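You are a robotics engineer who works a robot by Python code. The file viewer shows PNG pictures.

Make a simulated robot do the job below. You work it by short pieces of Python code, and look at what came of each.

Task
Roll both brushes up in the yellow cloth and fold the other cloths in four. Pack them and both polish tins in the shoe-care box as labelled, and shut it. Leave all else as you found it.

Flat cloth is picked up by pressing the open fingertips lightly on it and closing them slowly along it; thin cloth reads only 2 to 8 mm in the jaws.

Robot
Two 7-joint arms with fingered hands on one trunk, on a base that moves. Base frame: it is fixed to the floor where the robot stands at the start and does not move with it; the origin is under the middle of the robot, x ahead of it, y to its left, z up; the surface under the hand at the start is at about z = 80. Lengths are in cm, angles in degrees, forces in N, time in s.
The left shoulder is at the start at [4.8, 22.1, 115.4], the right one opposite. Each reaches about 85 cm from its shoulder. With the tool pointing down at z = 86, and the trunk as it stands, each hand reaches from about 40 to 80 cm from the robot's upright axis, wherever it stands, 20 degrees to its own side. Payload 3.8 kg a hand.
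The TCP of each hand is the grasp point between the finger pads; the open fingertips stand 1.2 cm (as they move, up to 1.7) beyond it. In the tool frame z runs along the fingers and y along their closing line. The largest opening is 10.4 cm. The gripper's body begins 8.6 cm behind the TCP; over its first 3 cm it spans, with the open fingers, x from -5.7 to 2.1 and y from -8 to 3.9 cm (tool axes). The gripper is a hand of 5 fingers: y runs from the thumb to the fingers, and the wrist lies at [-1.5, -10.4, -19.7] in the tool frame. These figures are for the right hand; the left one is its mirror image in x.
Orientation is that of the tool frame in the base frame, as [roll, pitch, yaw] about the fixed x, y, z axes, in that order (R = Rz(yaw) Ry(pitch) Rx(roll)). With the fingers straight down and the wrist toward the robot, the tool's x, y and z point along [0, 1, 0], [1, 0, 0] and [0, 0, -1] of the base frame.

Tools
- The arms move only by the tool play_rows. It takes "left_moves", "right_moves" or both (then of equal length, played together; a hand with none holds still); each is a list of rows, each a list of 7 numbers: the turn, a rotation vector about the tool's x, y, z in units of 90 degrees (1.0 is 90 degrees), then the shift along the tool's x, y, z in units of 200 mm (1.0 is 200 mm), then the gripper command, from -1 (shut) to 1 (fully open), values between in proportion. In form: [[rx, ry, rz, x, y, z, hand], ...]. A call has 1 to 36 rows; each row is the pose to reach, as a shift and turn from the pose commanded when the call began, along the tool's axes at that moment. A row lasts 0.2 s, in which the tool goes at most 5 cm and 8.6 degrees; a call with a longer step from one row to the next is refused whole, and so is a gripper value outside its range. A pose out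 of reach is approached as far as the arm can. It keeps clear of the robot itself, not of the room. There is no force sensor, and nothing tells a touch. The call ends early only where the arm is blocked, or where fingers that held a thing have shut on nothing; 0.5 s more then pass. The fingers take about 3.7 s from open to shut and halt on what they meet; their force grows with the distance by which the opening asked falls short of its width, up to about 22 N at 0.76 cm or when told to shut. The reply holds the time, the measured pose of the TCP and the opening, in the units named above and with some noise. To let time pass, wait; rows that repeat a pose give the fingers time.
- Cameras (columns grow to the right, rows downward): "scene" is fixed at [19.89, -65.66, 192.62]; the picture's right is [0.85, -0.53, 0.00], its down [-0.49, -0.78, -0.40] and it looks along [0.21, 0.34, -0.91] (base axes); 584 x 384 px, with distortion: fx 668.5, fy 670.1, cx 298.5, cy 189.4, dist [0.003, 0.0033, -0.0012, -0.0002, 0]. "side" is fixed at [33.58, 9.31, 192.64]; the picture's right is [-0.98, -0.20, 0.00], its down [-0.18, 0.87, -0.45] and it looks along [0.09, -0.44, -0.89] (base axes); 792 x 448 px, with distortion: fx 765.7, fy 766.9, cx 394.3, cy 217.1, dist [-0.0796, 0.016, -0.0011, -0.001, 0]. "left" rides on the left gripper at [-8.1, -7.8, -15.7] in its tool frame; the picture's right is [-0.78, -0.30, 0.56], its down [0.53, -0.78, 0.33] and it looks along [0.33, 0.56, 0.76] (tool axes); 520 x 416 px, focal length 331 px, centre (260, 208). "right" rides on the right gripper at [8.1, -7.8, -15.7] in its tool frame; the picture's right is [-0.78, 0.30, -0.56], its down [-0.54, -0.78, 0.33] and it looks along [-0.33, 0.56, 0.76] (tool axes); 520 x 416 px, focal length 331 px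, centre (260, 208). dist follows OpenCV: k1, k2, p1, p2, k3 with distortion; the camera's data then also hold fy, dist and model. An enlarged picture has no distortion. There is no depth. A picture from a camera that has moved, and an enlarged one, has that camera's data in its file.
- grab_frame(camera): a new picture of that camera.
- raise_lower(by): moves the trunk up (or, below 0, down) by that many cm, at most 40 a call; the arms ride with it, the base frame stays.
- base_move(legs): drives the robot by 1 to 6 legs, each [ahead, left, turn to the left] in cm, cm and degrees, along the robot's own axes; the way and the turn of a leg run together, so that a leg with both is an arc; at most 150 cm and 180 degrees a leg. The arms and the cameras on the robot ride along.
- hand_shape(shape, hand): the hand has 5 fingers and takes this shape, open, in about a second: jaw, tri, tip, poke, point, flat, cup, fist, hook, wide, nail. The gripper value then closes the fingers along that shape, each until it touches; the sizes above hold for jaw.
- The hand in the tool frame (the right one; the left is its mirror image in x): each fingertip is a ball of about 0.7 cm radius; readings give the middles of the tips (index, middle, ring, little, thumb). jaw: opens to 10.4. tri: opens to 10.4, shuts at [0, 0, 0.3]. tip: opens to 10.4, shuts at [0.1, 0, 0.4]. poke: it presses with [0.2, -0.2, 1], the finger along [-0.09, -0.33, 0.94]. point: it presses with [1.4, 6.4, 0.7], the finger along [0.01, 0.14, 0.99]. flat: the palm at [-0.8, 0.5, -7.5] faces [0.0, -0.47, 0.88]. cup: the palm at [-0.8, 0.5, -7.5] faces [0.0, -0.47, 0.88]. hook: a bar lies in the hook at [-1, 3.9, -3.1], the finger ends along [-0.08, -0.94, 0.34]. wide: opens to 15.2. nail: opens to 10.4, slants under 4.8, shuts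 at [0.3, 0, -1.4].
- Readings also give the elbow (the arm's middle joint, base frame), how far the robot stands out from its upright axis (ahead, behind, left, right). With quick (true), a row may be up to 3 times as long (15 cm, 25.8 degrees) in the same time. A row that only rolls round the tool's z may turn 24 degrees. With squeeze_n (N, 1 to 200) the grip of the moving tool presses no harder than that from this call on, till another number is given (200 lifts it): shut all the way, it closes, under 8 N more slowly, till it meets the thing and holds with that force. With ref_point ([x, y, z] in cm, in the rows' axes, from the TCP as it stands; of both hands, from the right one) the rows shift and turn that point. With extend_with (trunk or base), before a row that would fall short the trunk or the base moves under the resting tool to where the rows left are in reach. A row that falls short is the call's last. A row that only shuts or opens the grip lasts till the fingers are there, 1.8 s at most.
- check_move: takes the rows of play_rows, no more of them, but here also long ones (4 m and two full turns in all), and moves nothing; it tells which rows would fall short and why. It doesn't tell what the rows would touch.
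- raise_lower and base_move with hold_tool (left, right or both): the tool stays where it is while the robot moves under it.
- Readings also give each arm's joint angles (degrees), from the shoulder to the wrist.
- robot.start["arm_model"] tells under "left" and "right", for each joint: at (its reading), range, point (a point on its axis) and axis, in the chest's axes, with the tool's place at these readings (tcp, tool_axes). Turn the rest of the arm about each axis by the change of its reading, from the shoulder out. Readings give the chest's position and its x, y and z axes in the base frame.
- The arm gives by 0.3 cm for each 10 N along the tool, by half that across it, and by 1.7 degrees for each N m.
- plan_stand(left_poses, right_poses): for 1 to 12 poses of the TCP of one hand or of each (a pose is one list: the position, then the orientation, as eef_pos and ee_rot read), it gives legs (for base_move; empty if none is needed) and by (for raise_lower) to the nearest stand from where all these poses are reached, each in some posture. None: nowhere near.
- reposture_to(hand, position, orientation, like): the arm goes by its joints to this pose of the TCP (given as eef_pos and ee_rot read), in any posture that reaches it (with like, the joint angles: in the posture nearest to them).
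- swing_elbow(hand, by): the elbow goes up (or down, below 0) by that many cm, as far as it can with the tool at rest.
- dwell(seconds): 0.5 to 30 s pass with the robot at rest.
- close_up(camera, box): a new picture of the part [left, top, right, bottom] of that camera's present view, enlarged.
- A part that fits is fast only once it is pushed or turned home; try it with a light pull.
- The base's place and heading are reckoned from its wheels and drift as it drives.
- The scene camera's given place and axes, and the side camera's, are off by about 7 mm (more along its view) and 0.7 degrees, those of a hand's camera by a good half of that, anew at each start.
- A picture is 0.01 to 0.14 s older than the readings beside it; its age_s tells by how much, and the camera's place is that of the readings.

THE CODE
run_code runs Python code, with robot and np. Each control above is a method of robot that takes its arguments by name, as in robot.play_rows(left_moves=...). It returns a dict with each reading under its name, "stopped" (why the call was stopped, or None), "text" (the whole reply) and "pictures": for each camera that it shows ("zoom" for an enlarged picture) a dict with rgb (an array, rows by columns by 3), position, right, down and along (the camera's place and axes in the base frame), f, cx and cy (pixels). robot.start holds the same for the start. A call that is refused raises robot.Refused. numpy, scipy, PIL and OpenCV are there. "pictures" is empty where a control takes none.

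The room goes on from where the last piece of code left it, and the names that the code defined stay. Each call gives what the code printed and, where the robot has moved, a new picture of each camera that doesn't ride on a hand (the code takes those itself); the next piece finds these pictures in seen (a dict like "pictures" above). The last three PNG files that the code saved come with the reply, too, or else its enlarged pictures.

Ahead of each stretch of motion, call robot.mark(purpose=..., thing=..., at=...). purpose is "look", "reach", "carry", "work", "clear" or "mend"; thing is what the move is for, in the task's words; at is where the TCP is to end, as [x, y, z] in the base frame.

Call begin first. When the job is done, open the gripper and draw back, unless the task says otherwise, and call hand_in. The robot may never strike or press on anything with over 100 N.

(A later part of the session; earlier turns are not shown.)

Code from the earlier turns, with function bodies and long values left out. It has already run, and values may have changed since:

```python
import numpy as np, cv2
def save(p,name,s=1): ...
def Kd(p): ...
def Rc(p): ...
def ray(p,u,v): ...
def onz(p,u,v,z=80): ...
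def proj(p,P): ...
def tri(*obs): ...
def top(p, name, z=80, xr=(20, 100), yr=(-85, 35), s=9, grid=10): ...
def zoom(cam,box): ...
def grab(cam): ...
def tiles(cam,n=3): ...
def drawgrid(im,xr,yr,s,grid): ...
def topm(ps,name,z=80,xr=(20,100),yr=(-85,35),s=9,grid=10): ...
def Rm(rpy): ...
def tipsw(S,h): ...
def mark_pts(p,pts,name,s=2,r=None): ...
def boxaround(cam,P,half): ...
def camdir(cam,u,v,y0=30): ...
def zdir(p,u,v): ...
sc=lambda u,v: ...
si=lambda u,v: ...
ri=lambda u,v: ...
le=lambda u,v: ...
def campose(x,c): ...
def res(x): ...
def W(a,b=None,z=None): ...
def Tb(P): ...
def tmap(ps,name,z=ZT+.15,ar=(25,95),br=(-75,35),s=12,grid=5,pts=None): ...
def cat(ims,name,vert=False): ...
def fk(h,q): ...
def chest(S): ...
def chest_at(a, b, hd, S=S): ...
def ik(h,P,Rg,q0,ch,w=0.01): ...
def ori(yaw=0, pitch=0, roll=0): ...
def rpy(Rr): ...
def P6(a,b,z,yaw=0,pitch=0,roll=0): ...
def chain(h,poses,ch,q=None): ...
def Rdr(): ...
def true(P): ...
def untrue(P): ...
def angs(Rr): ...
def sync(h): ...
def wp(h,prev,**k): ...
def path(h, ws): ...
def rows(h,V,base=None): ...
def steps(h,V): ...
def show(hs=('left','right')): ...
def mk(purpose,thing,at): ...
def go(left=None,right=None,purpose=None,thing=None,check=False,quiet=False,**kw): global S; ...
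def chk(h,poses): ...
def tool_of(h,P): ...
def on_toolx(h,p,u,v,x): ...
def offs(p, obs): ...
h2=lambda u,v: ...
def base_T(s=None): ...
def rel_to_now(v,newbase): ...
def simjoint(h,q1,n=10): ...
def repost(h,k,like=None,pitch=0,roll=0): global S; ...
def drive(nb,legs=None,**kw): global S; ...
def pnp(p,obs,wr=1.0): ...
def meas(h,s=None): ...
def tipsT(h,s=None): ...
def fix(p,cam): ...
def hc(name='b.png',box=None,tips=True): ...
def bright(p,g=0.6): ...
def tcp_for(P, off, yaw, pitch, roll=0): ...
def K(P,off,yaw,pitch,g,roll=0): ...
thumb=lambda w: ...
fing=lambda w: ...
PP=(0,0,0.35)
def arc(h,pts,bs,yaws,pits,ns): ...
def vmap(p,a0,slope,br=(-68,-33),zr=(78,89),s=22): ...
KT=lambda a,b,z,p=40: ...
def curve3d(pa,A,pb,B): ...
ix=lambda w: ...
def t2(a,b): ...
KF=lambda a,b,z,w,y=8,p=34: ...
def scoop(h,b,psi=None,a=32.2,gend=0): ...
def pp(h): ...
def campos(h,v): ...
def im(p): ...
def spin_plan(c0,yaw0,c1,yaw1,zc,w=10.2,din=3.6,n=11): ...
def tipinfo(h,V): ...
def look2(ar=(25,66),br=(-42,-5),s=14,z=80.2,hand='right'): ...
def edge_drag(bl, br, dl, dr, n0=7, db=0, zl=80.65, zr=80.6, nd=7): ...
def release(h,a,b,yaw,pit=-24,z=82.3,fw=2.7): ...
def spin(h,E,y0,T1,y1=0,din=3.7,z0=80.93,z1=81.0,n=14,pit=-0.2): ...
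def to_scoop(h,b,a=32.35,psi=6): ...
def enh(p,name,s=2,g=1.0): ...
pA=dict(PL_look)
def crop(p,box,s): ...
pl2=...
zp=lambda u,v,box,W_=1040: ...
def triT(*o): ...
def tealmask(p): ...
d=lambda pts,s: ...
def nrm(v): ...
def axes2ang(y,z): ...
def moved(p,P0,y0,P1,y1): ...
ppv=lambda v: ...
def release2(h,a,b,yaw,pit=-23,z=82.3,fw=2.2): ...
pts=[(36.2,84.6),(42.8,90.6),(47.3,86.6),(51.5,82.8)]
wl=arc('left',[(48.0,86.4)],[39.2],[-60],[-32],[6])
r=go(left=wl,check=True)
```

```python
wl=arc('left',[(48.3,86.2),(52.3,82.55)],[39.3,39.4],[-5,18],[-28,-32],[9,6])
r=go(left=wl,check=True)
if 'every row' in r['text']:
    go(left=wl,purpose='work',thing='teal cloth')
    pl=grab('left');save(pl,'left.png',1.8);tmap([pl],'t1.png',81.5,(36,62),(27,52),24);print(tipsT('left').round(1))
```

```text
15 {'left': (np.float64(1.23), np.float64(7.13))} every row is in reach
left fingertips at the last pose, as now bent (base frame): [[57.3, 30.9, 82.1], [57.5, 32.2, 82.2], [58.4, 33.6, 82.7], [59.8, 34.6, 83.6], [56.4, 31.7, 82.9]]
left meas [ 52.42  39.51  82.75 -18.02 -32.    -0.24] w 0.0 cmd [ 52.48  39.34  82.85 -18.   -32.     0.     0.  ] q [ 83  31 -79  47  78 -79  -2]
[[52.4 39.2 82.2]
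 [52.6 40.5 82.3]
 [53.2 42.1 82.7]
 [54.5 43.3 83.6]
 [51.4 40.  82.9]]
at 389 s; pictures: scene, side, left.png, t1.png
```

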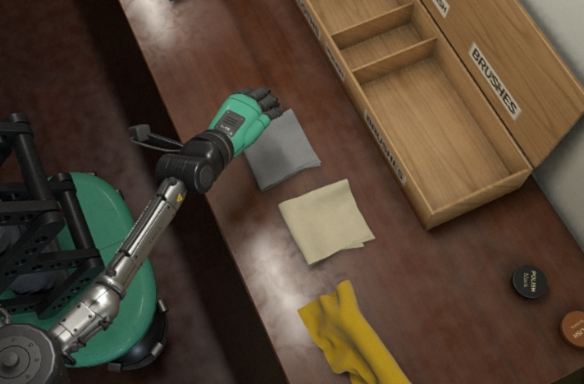

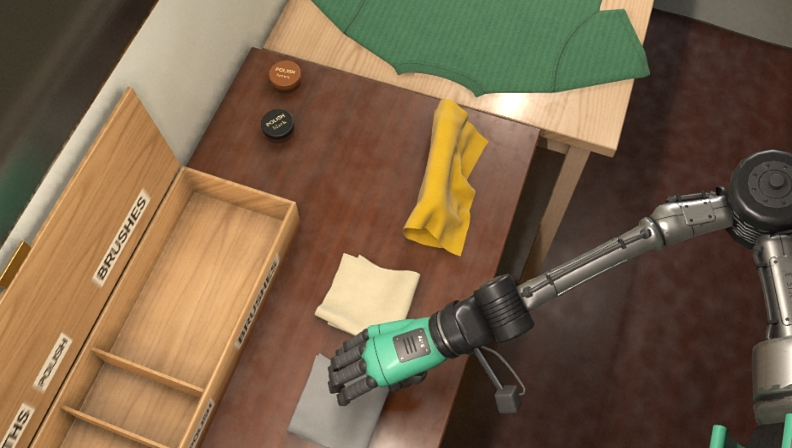

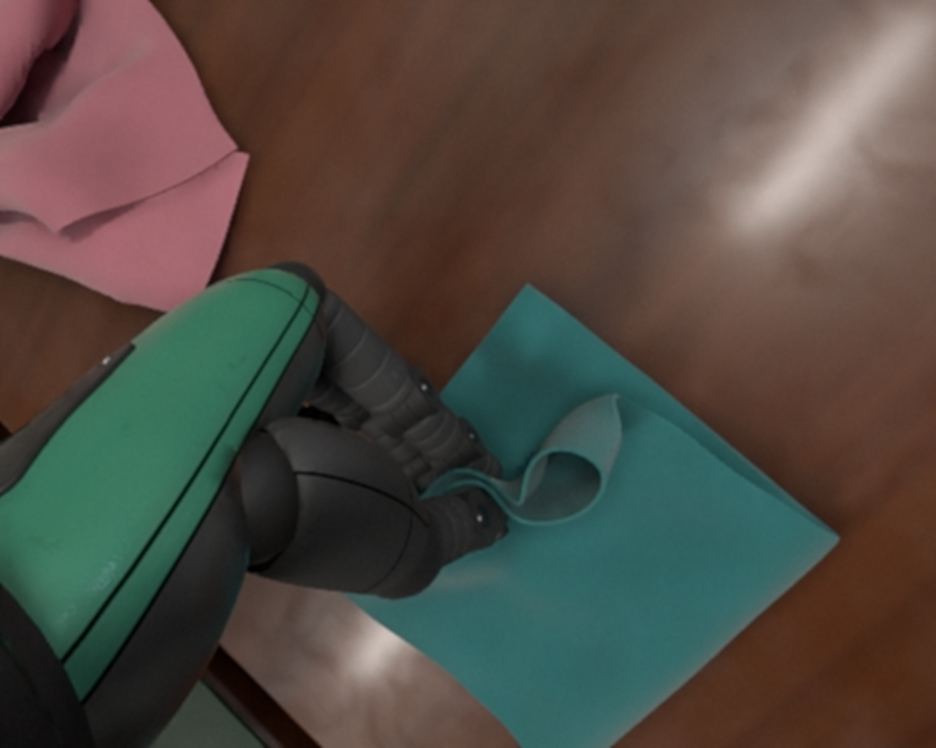

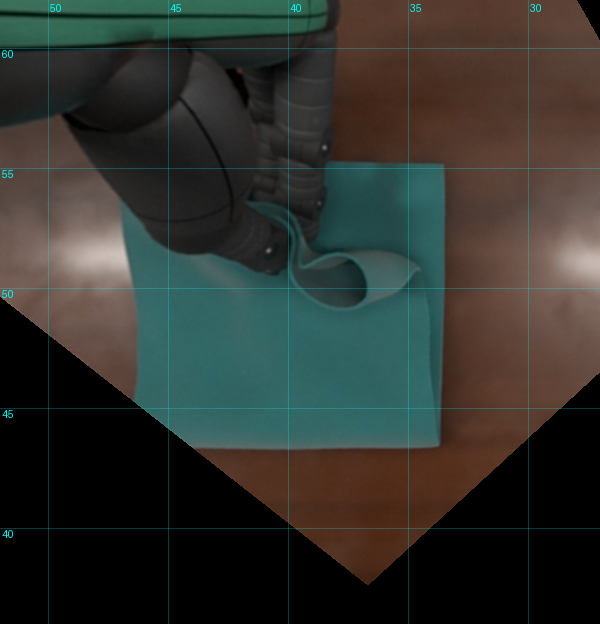

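```python
wl=arc('left',[(52.6,82.45)],[39.3],[-22],[-32],[6])
r=go(left=wl,check=True)
if 'every row' in r['text']:
    go(left=wl,purpose='work',thing='teal cloth')
    pl=grab('left');save(pl,'left.png',1.8);tmap([pl],'t1.png',81.5,(36,62),(27,52),24);print(tipsT('left').round(1))
```

```text
6 {'left': (np.float64(0.06), np.float64(8.15))} every row is in reach
left fingertips at the last pose, as now bent (base frame): [[57.8, 30.9, 82.0], [57.1, 32.1, 82.1], [56.9, 33.8, 82.6], [57.3, 35.4, 83.5], [56.5, 31.0, 82.8]]
left meas [ 52.78  39.53  82.66  21.88 -32.    -0.24] w 0.0 cmd [ 52.77  39.37  82.75  22.   -32.     0.     0.  ] q [ 82  34 -79  50  76 -80  39]
[[53.  39.3 82.1]
 [52.3 40.4 82.2]
 [51.7 42.  82.6]
 [52.  43.8 83.5]
 [51.7 39.3 82.8]]
at 391 s; pictures: scene, side, left.png, t1.png
```

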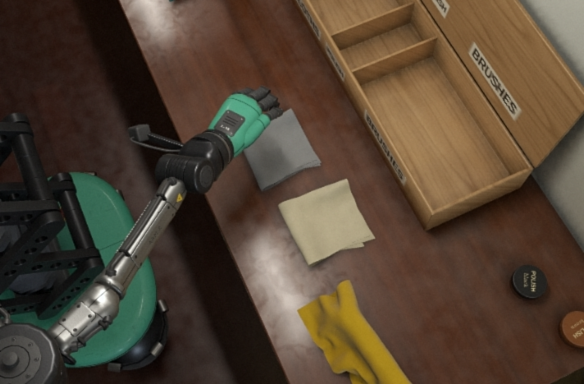

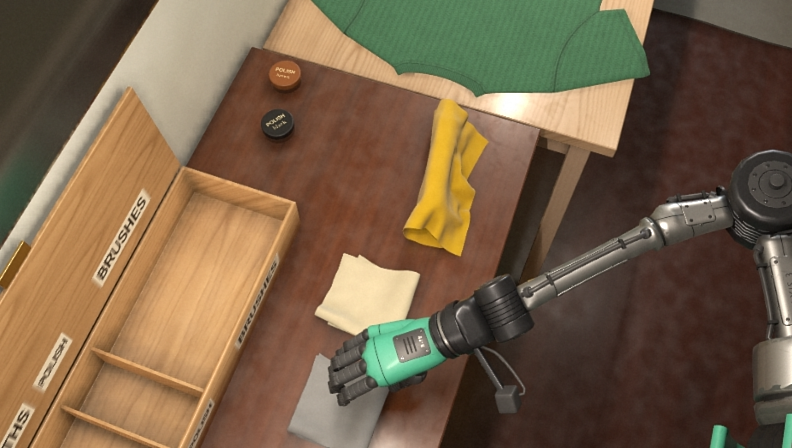

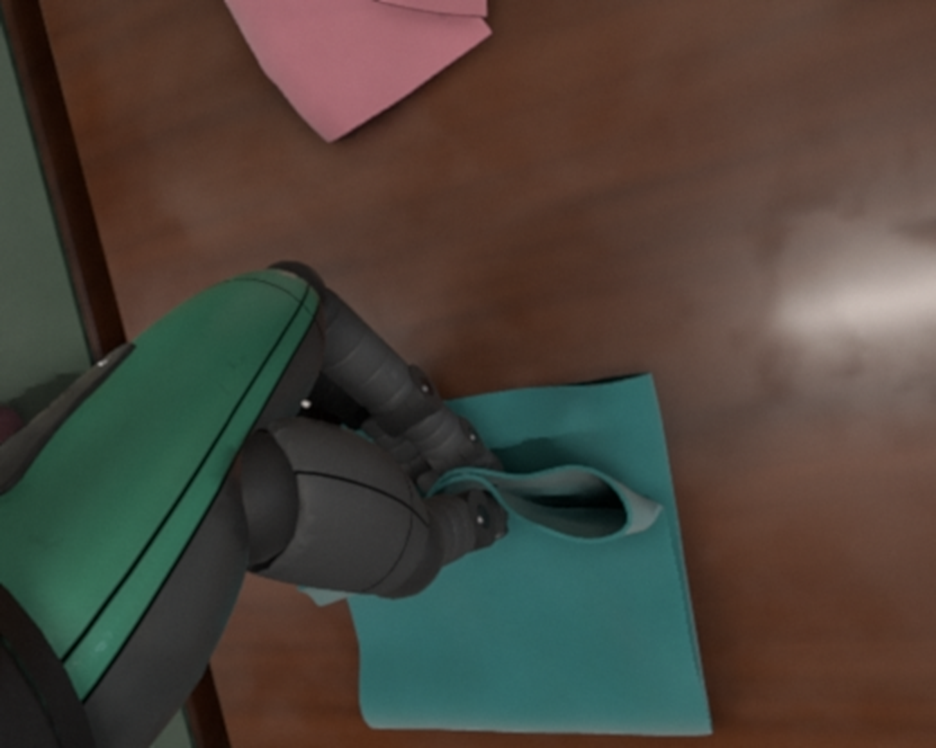

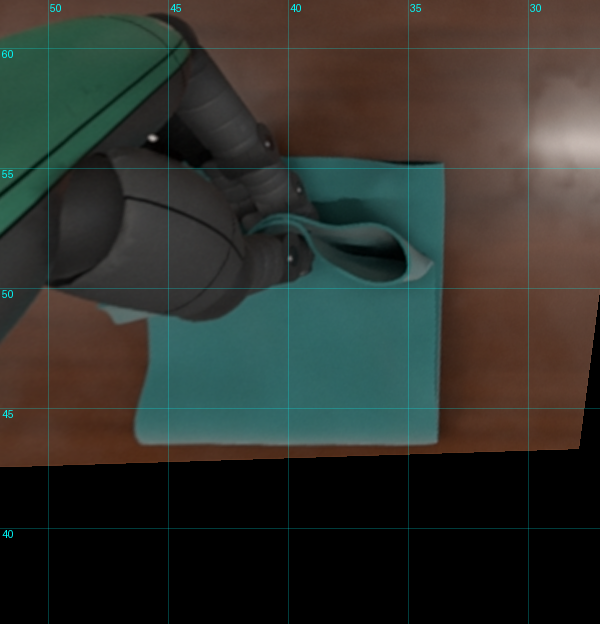

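```python
wl=[(4,K((52.4,39.3,83.0),thumb(1.5),4,-24,1.5)),(5,K((55.6,39.0,82.6),thumb(2.1),0,-11,2.1)),(3,K((56.0,39.0,86.5),thumb(3.5),0,-2,3.5)),(5,dict(a=56,b=44,z=93,yaw=8,pitch=12,g=6))]
print(tipinfo('left',path('left',wl))[:12])
r=go(left=wl,check=True)
if 'every row' in r['text']:
    go(left=wl,purpose='clear',thing='teal cloth')
    pl=grab('left');save(pl,'left.png',2);tmap([pl],'t1.png',81,(42,90),(25,55),20)
    z1=zoom('right',[0,0,140,110]);enh(z1,'z1.png',1.5,0.8)
```

```text
[[52.0, 82.9, 53.4, 81.9], [52.1, 83.0, 53.9, 81.8], [52.2, 83.0, 54.5, 81.7], [52.4, 83.0, 55.1, 81.7], [52.9, 82.9, 55.7, 81.7], [53.6, 82.9, 56.6, 81.7], [54.4, 82.8, 57.5, 81.7], [55.1, 82.7, 58.4, 81.7], [55.6, 82.6, 59.1, 81.8], [55.9, 83.3, 59.8, 82.6], [56.1, 84.9, 60.5, 84.4], [56.0, 86.5, 61.0, 86.2]]
17 {'left': (np.float64(2.11), np.float64(6.14))} every row is in reach
left fingertips at the last pose, as now bent (base frame): [[61.8, 35.1, 92.5], [61.6, 36.4, 92.3], [61.3, 38.1, 92.8], [61.3, 39.6, 94.0], [60.5, 35.5, 92.2]]
left meas [56.   44.16 92.96  8.1  12.2   0.  ] w 5.85 cmd [56. 44. 93.  8. 12.  0.  6.] q [ 79  62 -76  95  44 -54  54]
at 395 s; pictures: scene, side, left.png, t1.png, z1.png
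```

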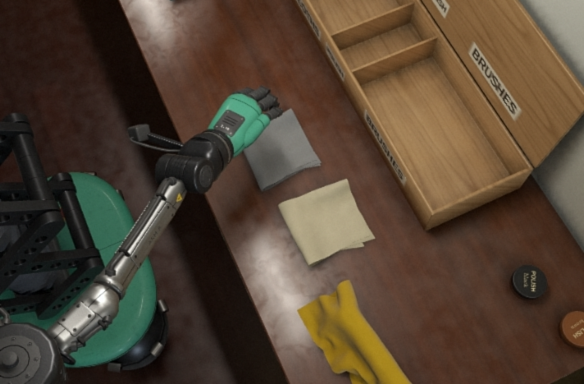

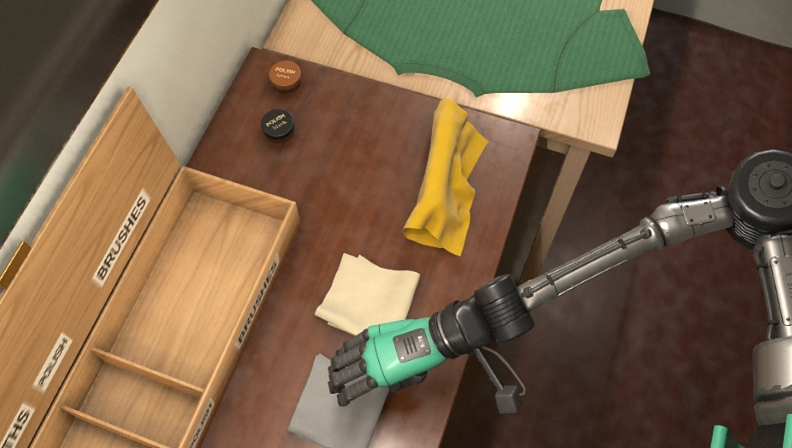

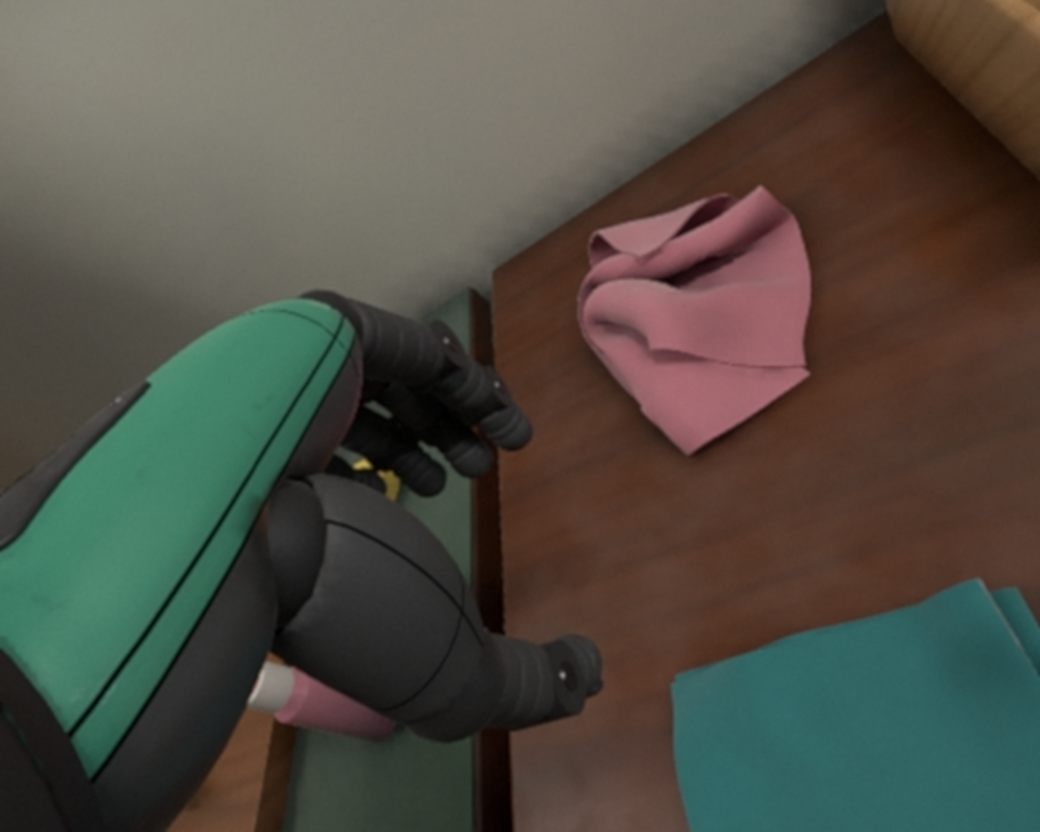

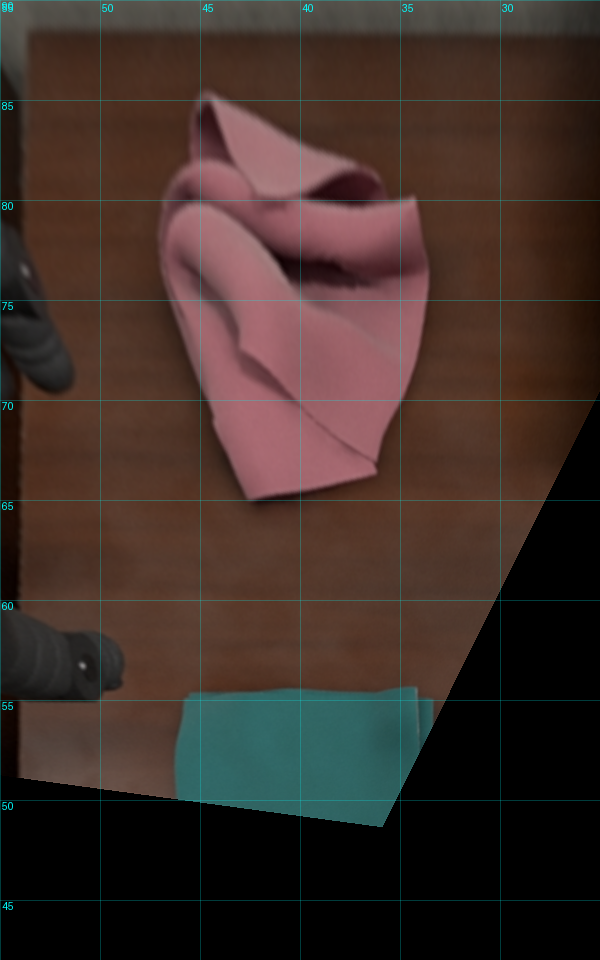

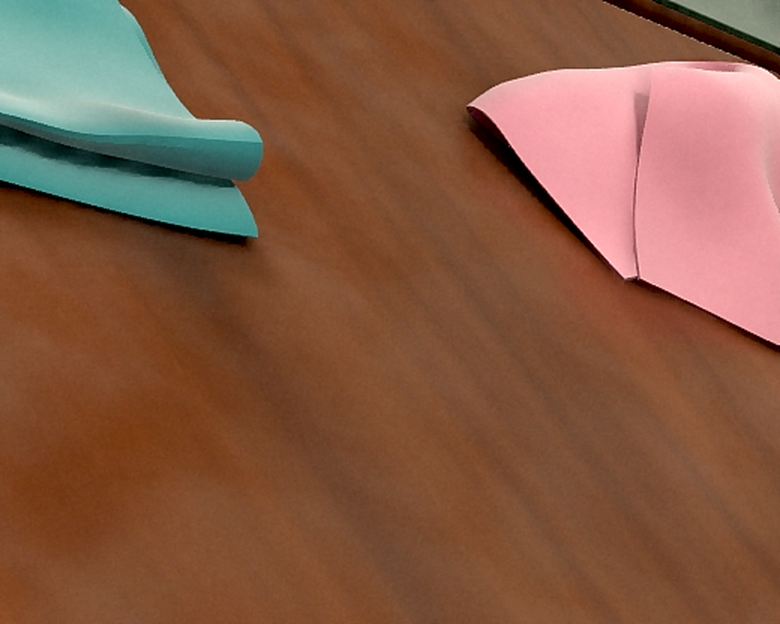

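```python
pP1=pl
zP1=zoom('left',[265,85,445,229]);enh(zP1,'z1.png',2,0.9)
zP2=zoom('right',[70,0,190,96]);enh(zP2,'z2.png',2,0.9)
```

```text
at 395 s; pictures: z1.png, z2.png
```

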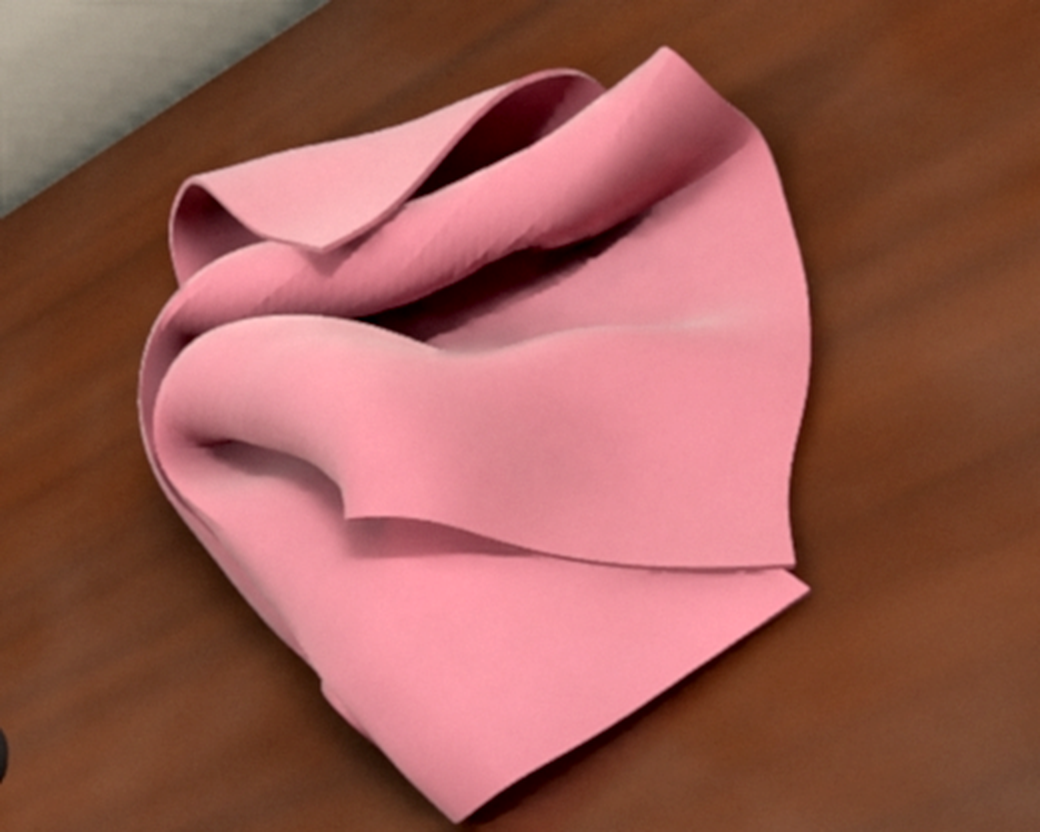

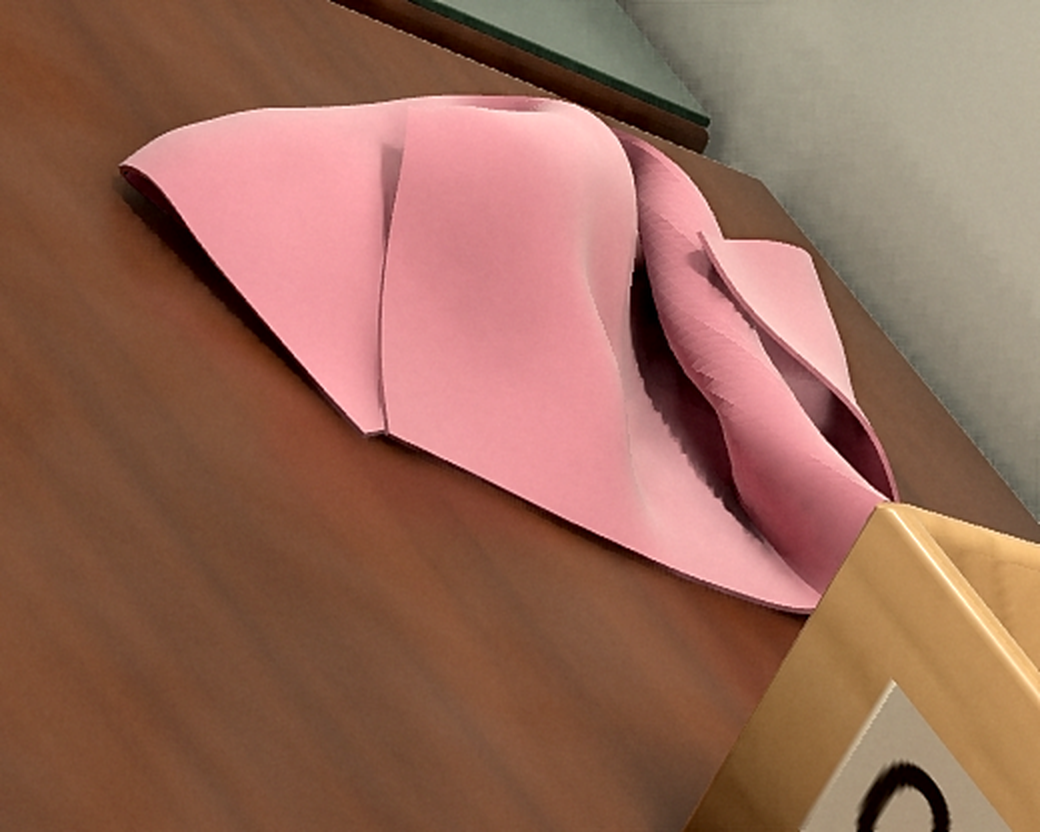

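```python
for nm,a_,b_ in (('C',(320,248),(701,232)),('A',(795,565),(387,432)),('B',(810,590),(365,435)),('nearfold',(455,822),(120,167)),('fold1',(345,518),(406,108)),('leftloop',(192,180),(808,250))):
    print(nm,triT((zP1,*d([a_],2)[0]),(zP2,*d([b_],2)[0])))
_=curve3d(zP1,d([(365,225),(410,192),(460,135),(510,88),(565,70),(600,88)],2),zP2,d([(701,232),(720,275),(760,325),(810,365),(855,405),(885,455),(895,495)],2))
_=curve3d(zP1,d([(260,235),(225,205),(200,186)],2),zP2,d([(701,232),(725,241),(770,240),(808,250)],2))
print(Tb(np.array(zP1['position'])),Tb(np.array(zP2['position'])))
```

```text
C (array([77.9, 41.6, 82.6]), [0.16, 0.16])
A (array([68.3, 36.3, 79.1]), [0.01, 0.01])
B (array([67.9, 36.3, 78.9]), [0.01, 0.01])
nearfold (array([66.5, 43.2, 78.9]), [0.08, 0.08])
fold1 (array([71.1, 42.6, 82.3]), [0.07, 0.07])
leftloop (array([83.4, 44.2, 81.9]), [0.18, 0.18])
(182.25, 112.25) [79.7 40.9 81.2] [0.01, 0.01] [380. 162.]
(204.75, 95.75) [79.5 39.7 81.6] [0.01, 0.01] [393. 173.]
(229.75, 67.25) [80.3 38.4 81.5] [0.0, 0.0] [423. 198.]
(254.75, 43.75) [81.  37.2 81.2] [0.13, 0.13] [442. 227.]
(282.25, 34.75) [79.7 36.1 81.8] [0.14, 0.14] [442. 227.]
(299.75, 43.75) [77.5 35.6 82.9] [0.0, 0.0] [426. 201.]
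(129.75, 117.25) [80.3 42.9 82. ] [0.01, 0.01] [374. 120.]
(112.25, 102.25) [82.  43.5 82. ] [0.0, 0.0] [394. 122.]
(99.75, 92.75) [83.2 44.  81.9] [0.09, 0.09] [404. 125.]
[ 46.39664466  34.56456562 106.74472302] [ 28.58645293  -8.55648948 105.63746507]
at 395 s; pictures: none, as the robot has not moved
```

```python
crop(pA,(365,75,490,195),8).save('c1.png'); crop(pl2,(200,0,345,155),6).save('c2.png')
print(triT((zP1,*d([(345,518)],2)[0]),(pl2,*h2(494,181)),(pA,*h2(803,289))))
print(triT((zP1,*d([(455,822)],2)[0]),(pl2,*h2(555,292)),(pA,*h2(813,373))))
print(triT((zP1,*d([(810,590)],2)[0]),(pl2,*h2(668,180)),(pA,*h2(926,331))))
print(triT((zP1,*d([(320,248)],2)[0]),(pl2,*h2(472,94)),(pA,*h2(826,210))))
```

```text
(array([69.2, 42. , 84.3]), [0.04, 0.05, 0.03])
(array([65.3, 42.6, 80.5]), [0.07, 0.06, 0.12])
(array([67. , 36.2, 80.2]), [0.1, 0.04, 0.08])
(array([76.9, 41.2, 83.5]), [0.07, 0.23, 0.29])
at 395 s; pictures: c1.png, c2.png
```

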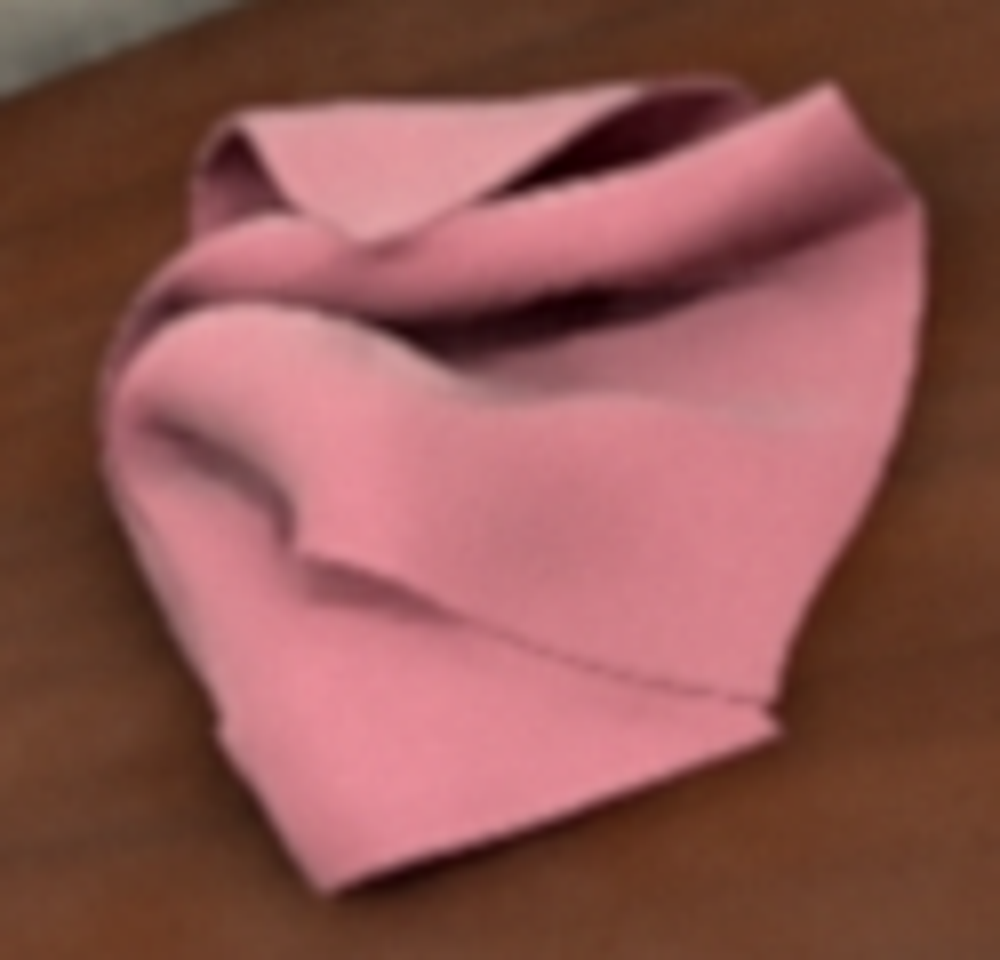

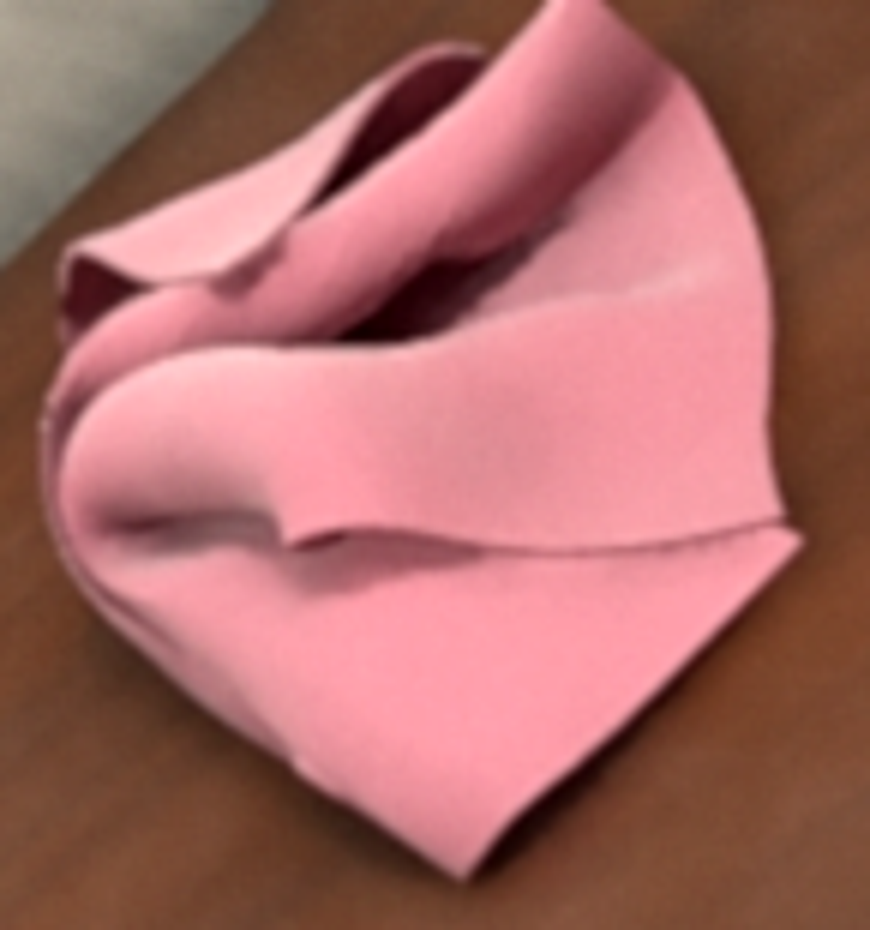

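```python
Pp=np.array([70.8,41.2,84.0])
wl=[(7,K(Pp+np.array([-3.0,0,2.6]),PP,-5,32,4.4)),(4,K(Pp,PP,-5,32,4.2))]
print(tipinfo('left',path('left',wl)))
r=go(left=wl,check=True)
if 'every row' in r['text']:
    go(left=wl,purpose='reach',thing='pink cloth')
    z1=zoom('left',[180,150,420,342]);enh(z1,'z1.png',2,0.9)
    z2=zoom('right',[50,0,190,110]);enh(z2,'z2.png',1.6,0.9)
```

```text
[[53.6, 91.2, 60.7, 92.9], [55.4, 90.3, 62.2, 92.3], [57.5, 89.2, 63.9, 91.6], [59.8, 88.0, 65.8, 90.7], [62.0, 86.9, 67.5, 89.8], [63.9, 85.9, 69.1, 88.9], [65.3, 85.1, 70.3, 88.1], [66.3, 84.3, 71.3, 87.3], [67.2, 83.5, 72.1, 86.5], [67.9, 82.9, 72.8, 85.8], [68.3, 82.5, 73.2, 85.4]]
11 {'left': (np.float64(2.33), np.float64(4.67))} every row is in reach
left fingertips at the last pose, as now bent (base frame): [[78.7, 29.5, 85.7], [79.0, 31.2, 85.7], [79.2, 32.9, 86.1], [79.0, 34.3, 87.2], [72.5, 31.4, 81.8]]
left meas [70.62 41.4  84.29 -4.81 32.1  -0.35] w 4.23 cmd [70.62 41.22 84.3  -5.   32.    0.    4.2 ] q [ 73  34 -79  46  24  -8  56]
at 398 s; pictures: scene, side, z1.png, z2.png
```

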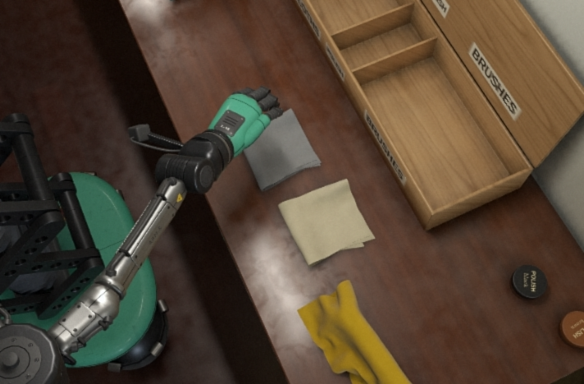

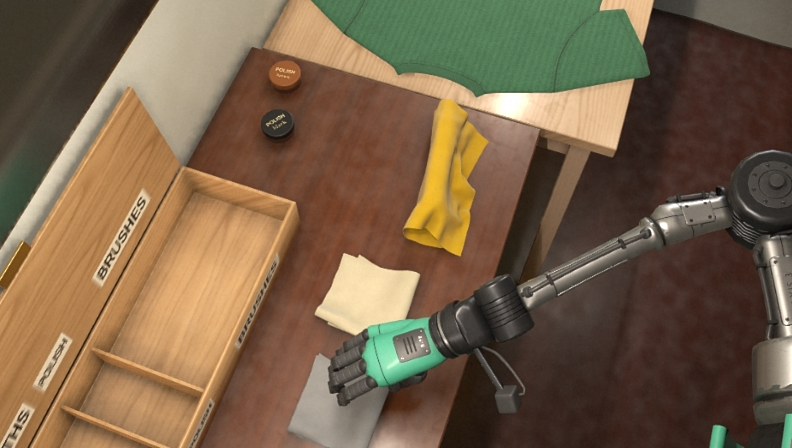

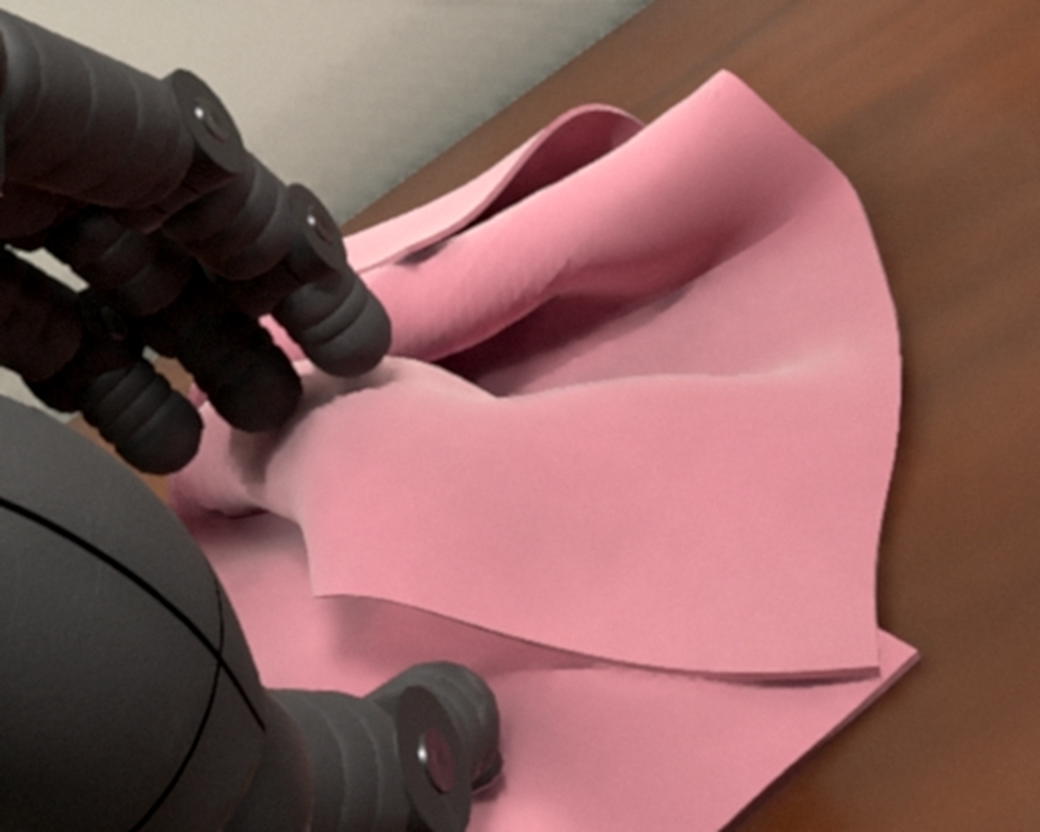

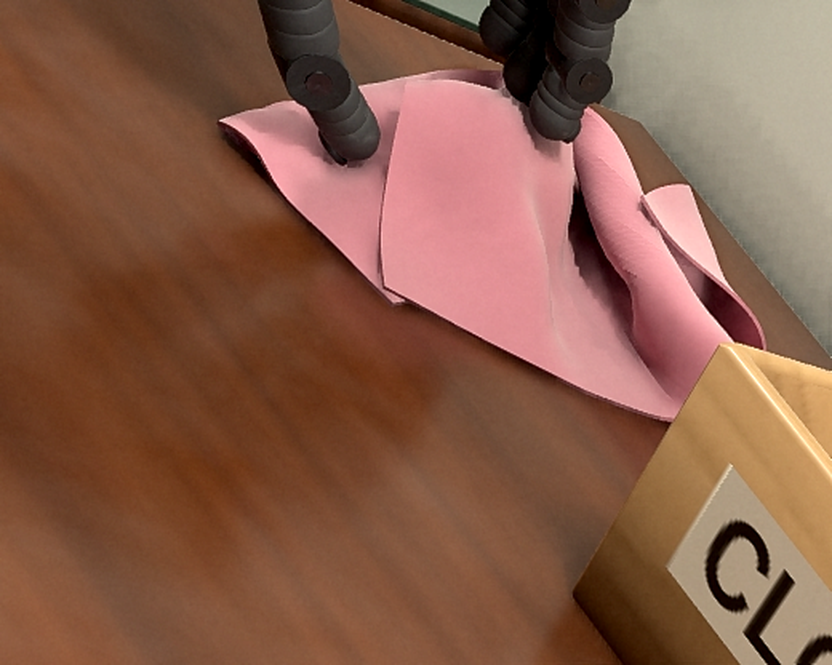

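```python
wl=[(3,K((69.7,40.9,82.5),thumb(4.2),-8,37,4.2)),(5,K((69.2,38.4,81.8),thumb(3.8),-12,39,3.8))]
print(tipinfo('left',path('left',wl)))
r=go(left=wl,check=True)
if 'every row' in r['text']:
    go(left=wl,purpose='reach',thing='pink cloth')
    z1=zoom('left',[180,150,420,342]);enh(z1,'z1.png',2,0.9)
    z2=zoom('right',[50,0,190,110]);enh(z2,'z2.png',1.6,0.9)
```

```text
[[68.7, 82.5, 73.5, 85.5], [69.4, 82.5, 74.0, 85.7], [69.7, 82.5, 74.3, 85.8], [69.7, 82.4, 74.2, 85.8], [69.6, 82.3, 74.0, 85.6], [69.4, 82.1, 73.7, 85.4], [69.3, 81.9, 73.4, 85.2], [69.2, 81.8, 73.3, 85.0]]
8 {'left': (np.float64(0.72), np.float64(2.46))} every row is in reach
left fingertips at the last pose, as now bent (base frame): [[77.7, 26.2, 85.0], [78.2, 27.8, 85.0], [78.6, 29.4, 85.4], [78.5, 31.1, 86.4], [73.6, 28.2, 81.5]]
left meas [ 70.99  38.26  83.75 -11.82  38.8   -0.13] w 3.72 cmd [ 71.05  38.01  83.72 -12.    39.     0.     3.8 ] q [ 67  30 -68  41  16   3  52]
at 400 s; pictures: scene, side, z1.png, z2.png
```

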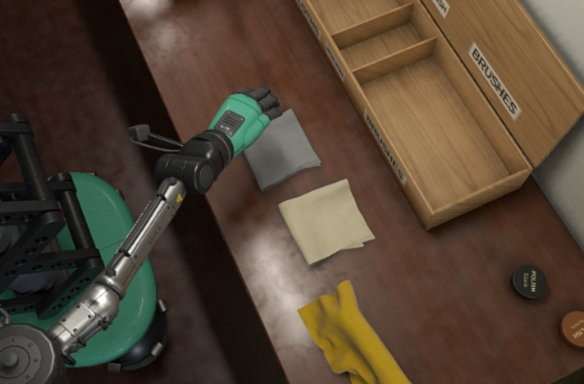

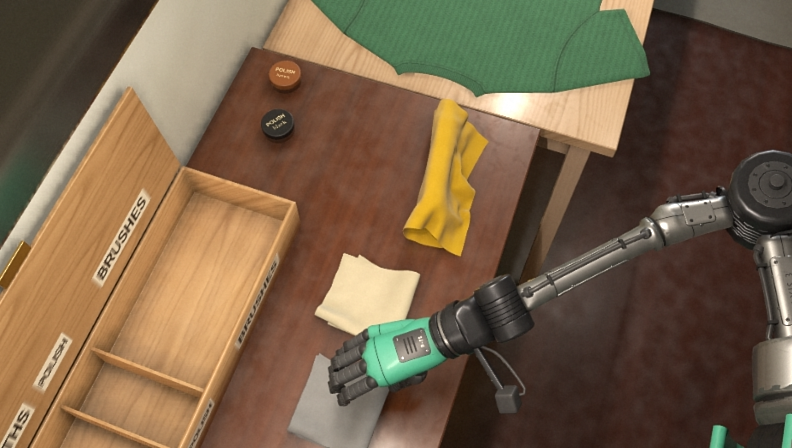

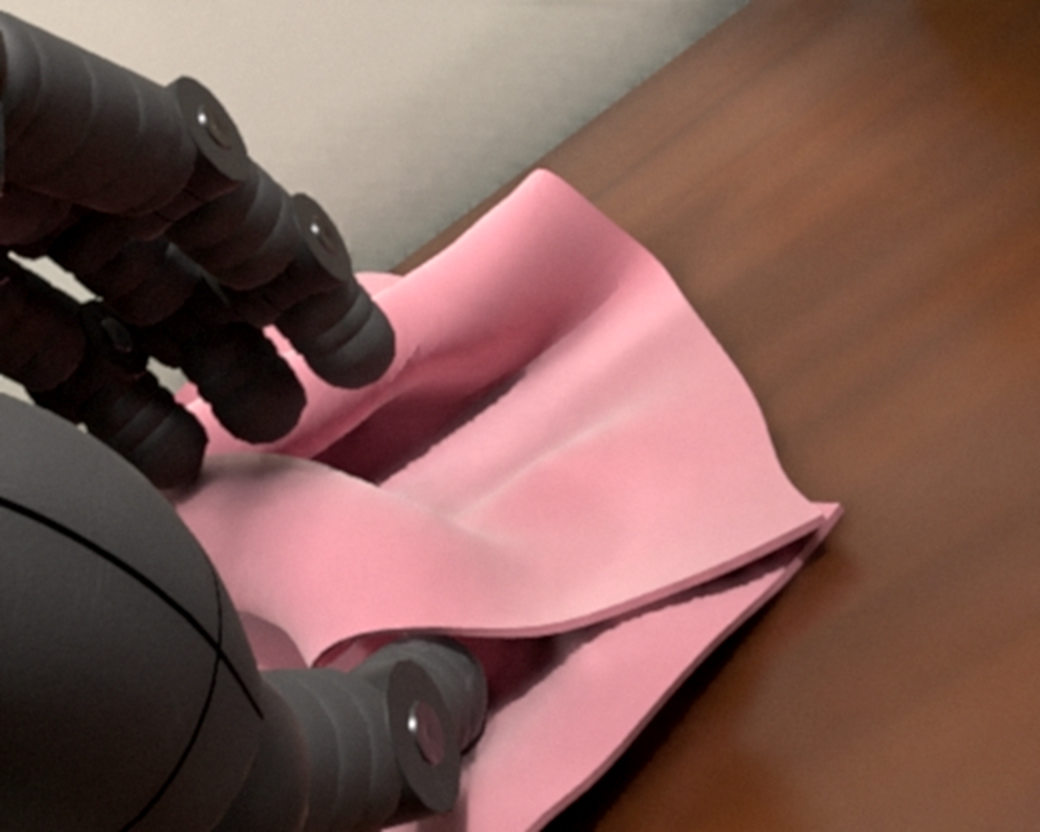

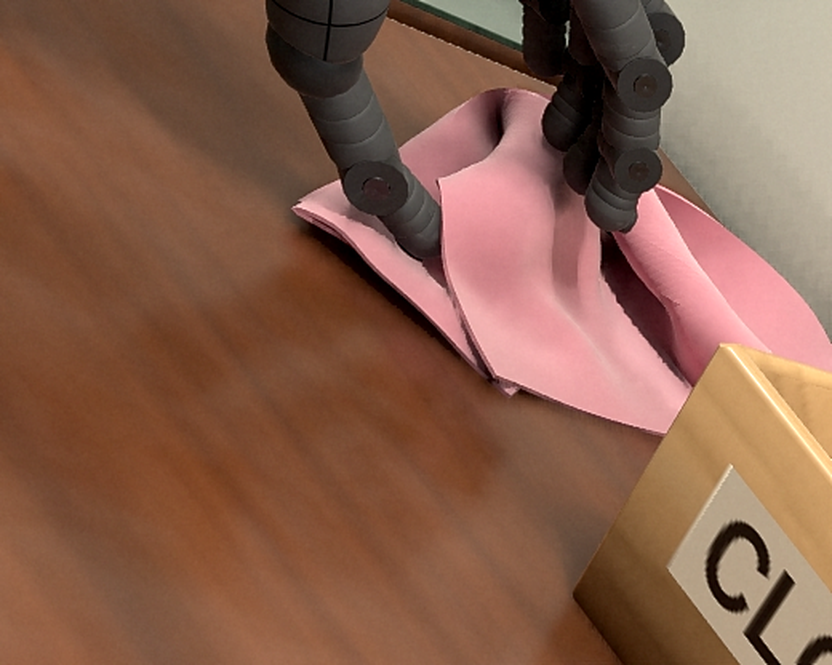

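```python
wl=[(3,K((70.0,38.3,82.2),thumb(2.6),-12,39,2.6)),(5,K((70.0,38.3,82.6),thumb(0.3),-12,39,0)),(2,dict(g=0))]
print(tipinfo('left',path('left',wl)))
go(left=wl,purpose='reach',thing='pink cloth',squeeze_n=15)
z1=zoom('left',[180,150,420,342]);enh(z1,'z1.png',2,0.9)
z2=zoom('right',[50,0,190,110]);enh(z2,'z2.png',1.6,0.9)
```

```text
[[69.4, 81.9, 73.3, 85.0], [69.7, 82.0, 73.3, 84.8], [70.0, 82.2, 73.2, 84.7], [70.1, 82.3, 72.9, 84.5], [70.2, 82.5, 72.4, 84.2], [70.2, 82.6, 71.9, 83.9], [70.1, 82.7, 71.5, 83.6], [70.1, 82.7, 71.3, 83.5], [70.1, 82.7, 71.3, 83.5], [70.1, 82.7, 71.3, 83.5]]
left meas [ 70.54  38.41  83.35 -11.92  38.8   -0.13] w 0.78 cmd [ 70.52  38.19  83.42 -12.    39.     0.     0.  ] q [ 65  31 -66  43  15   2  51]
at 403 s; pictures: scene, side, z1.png, z2.png
```

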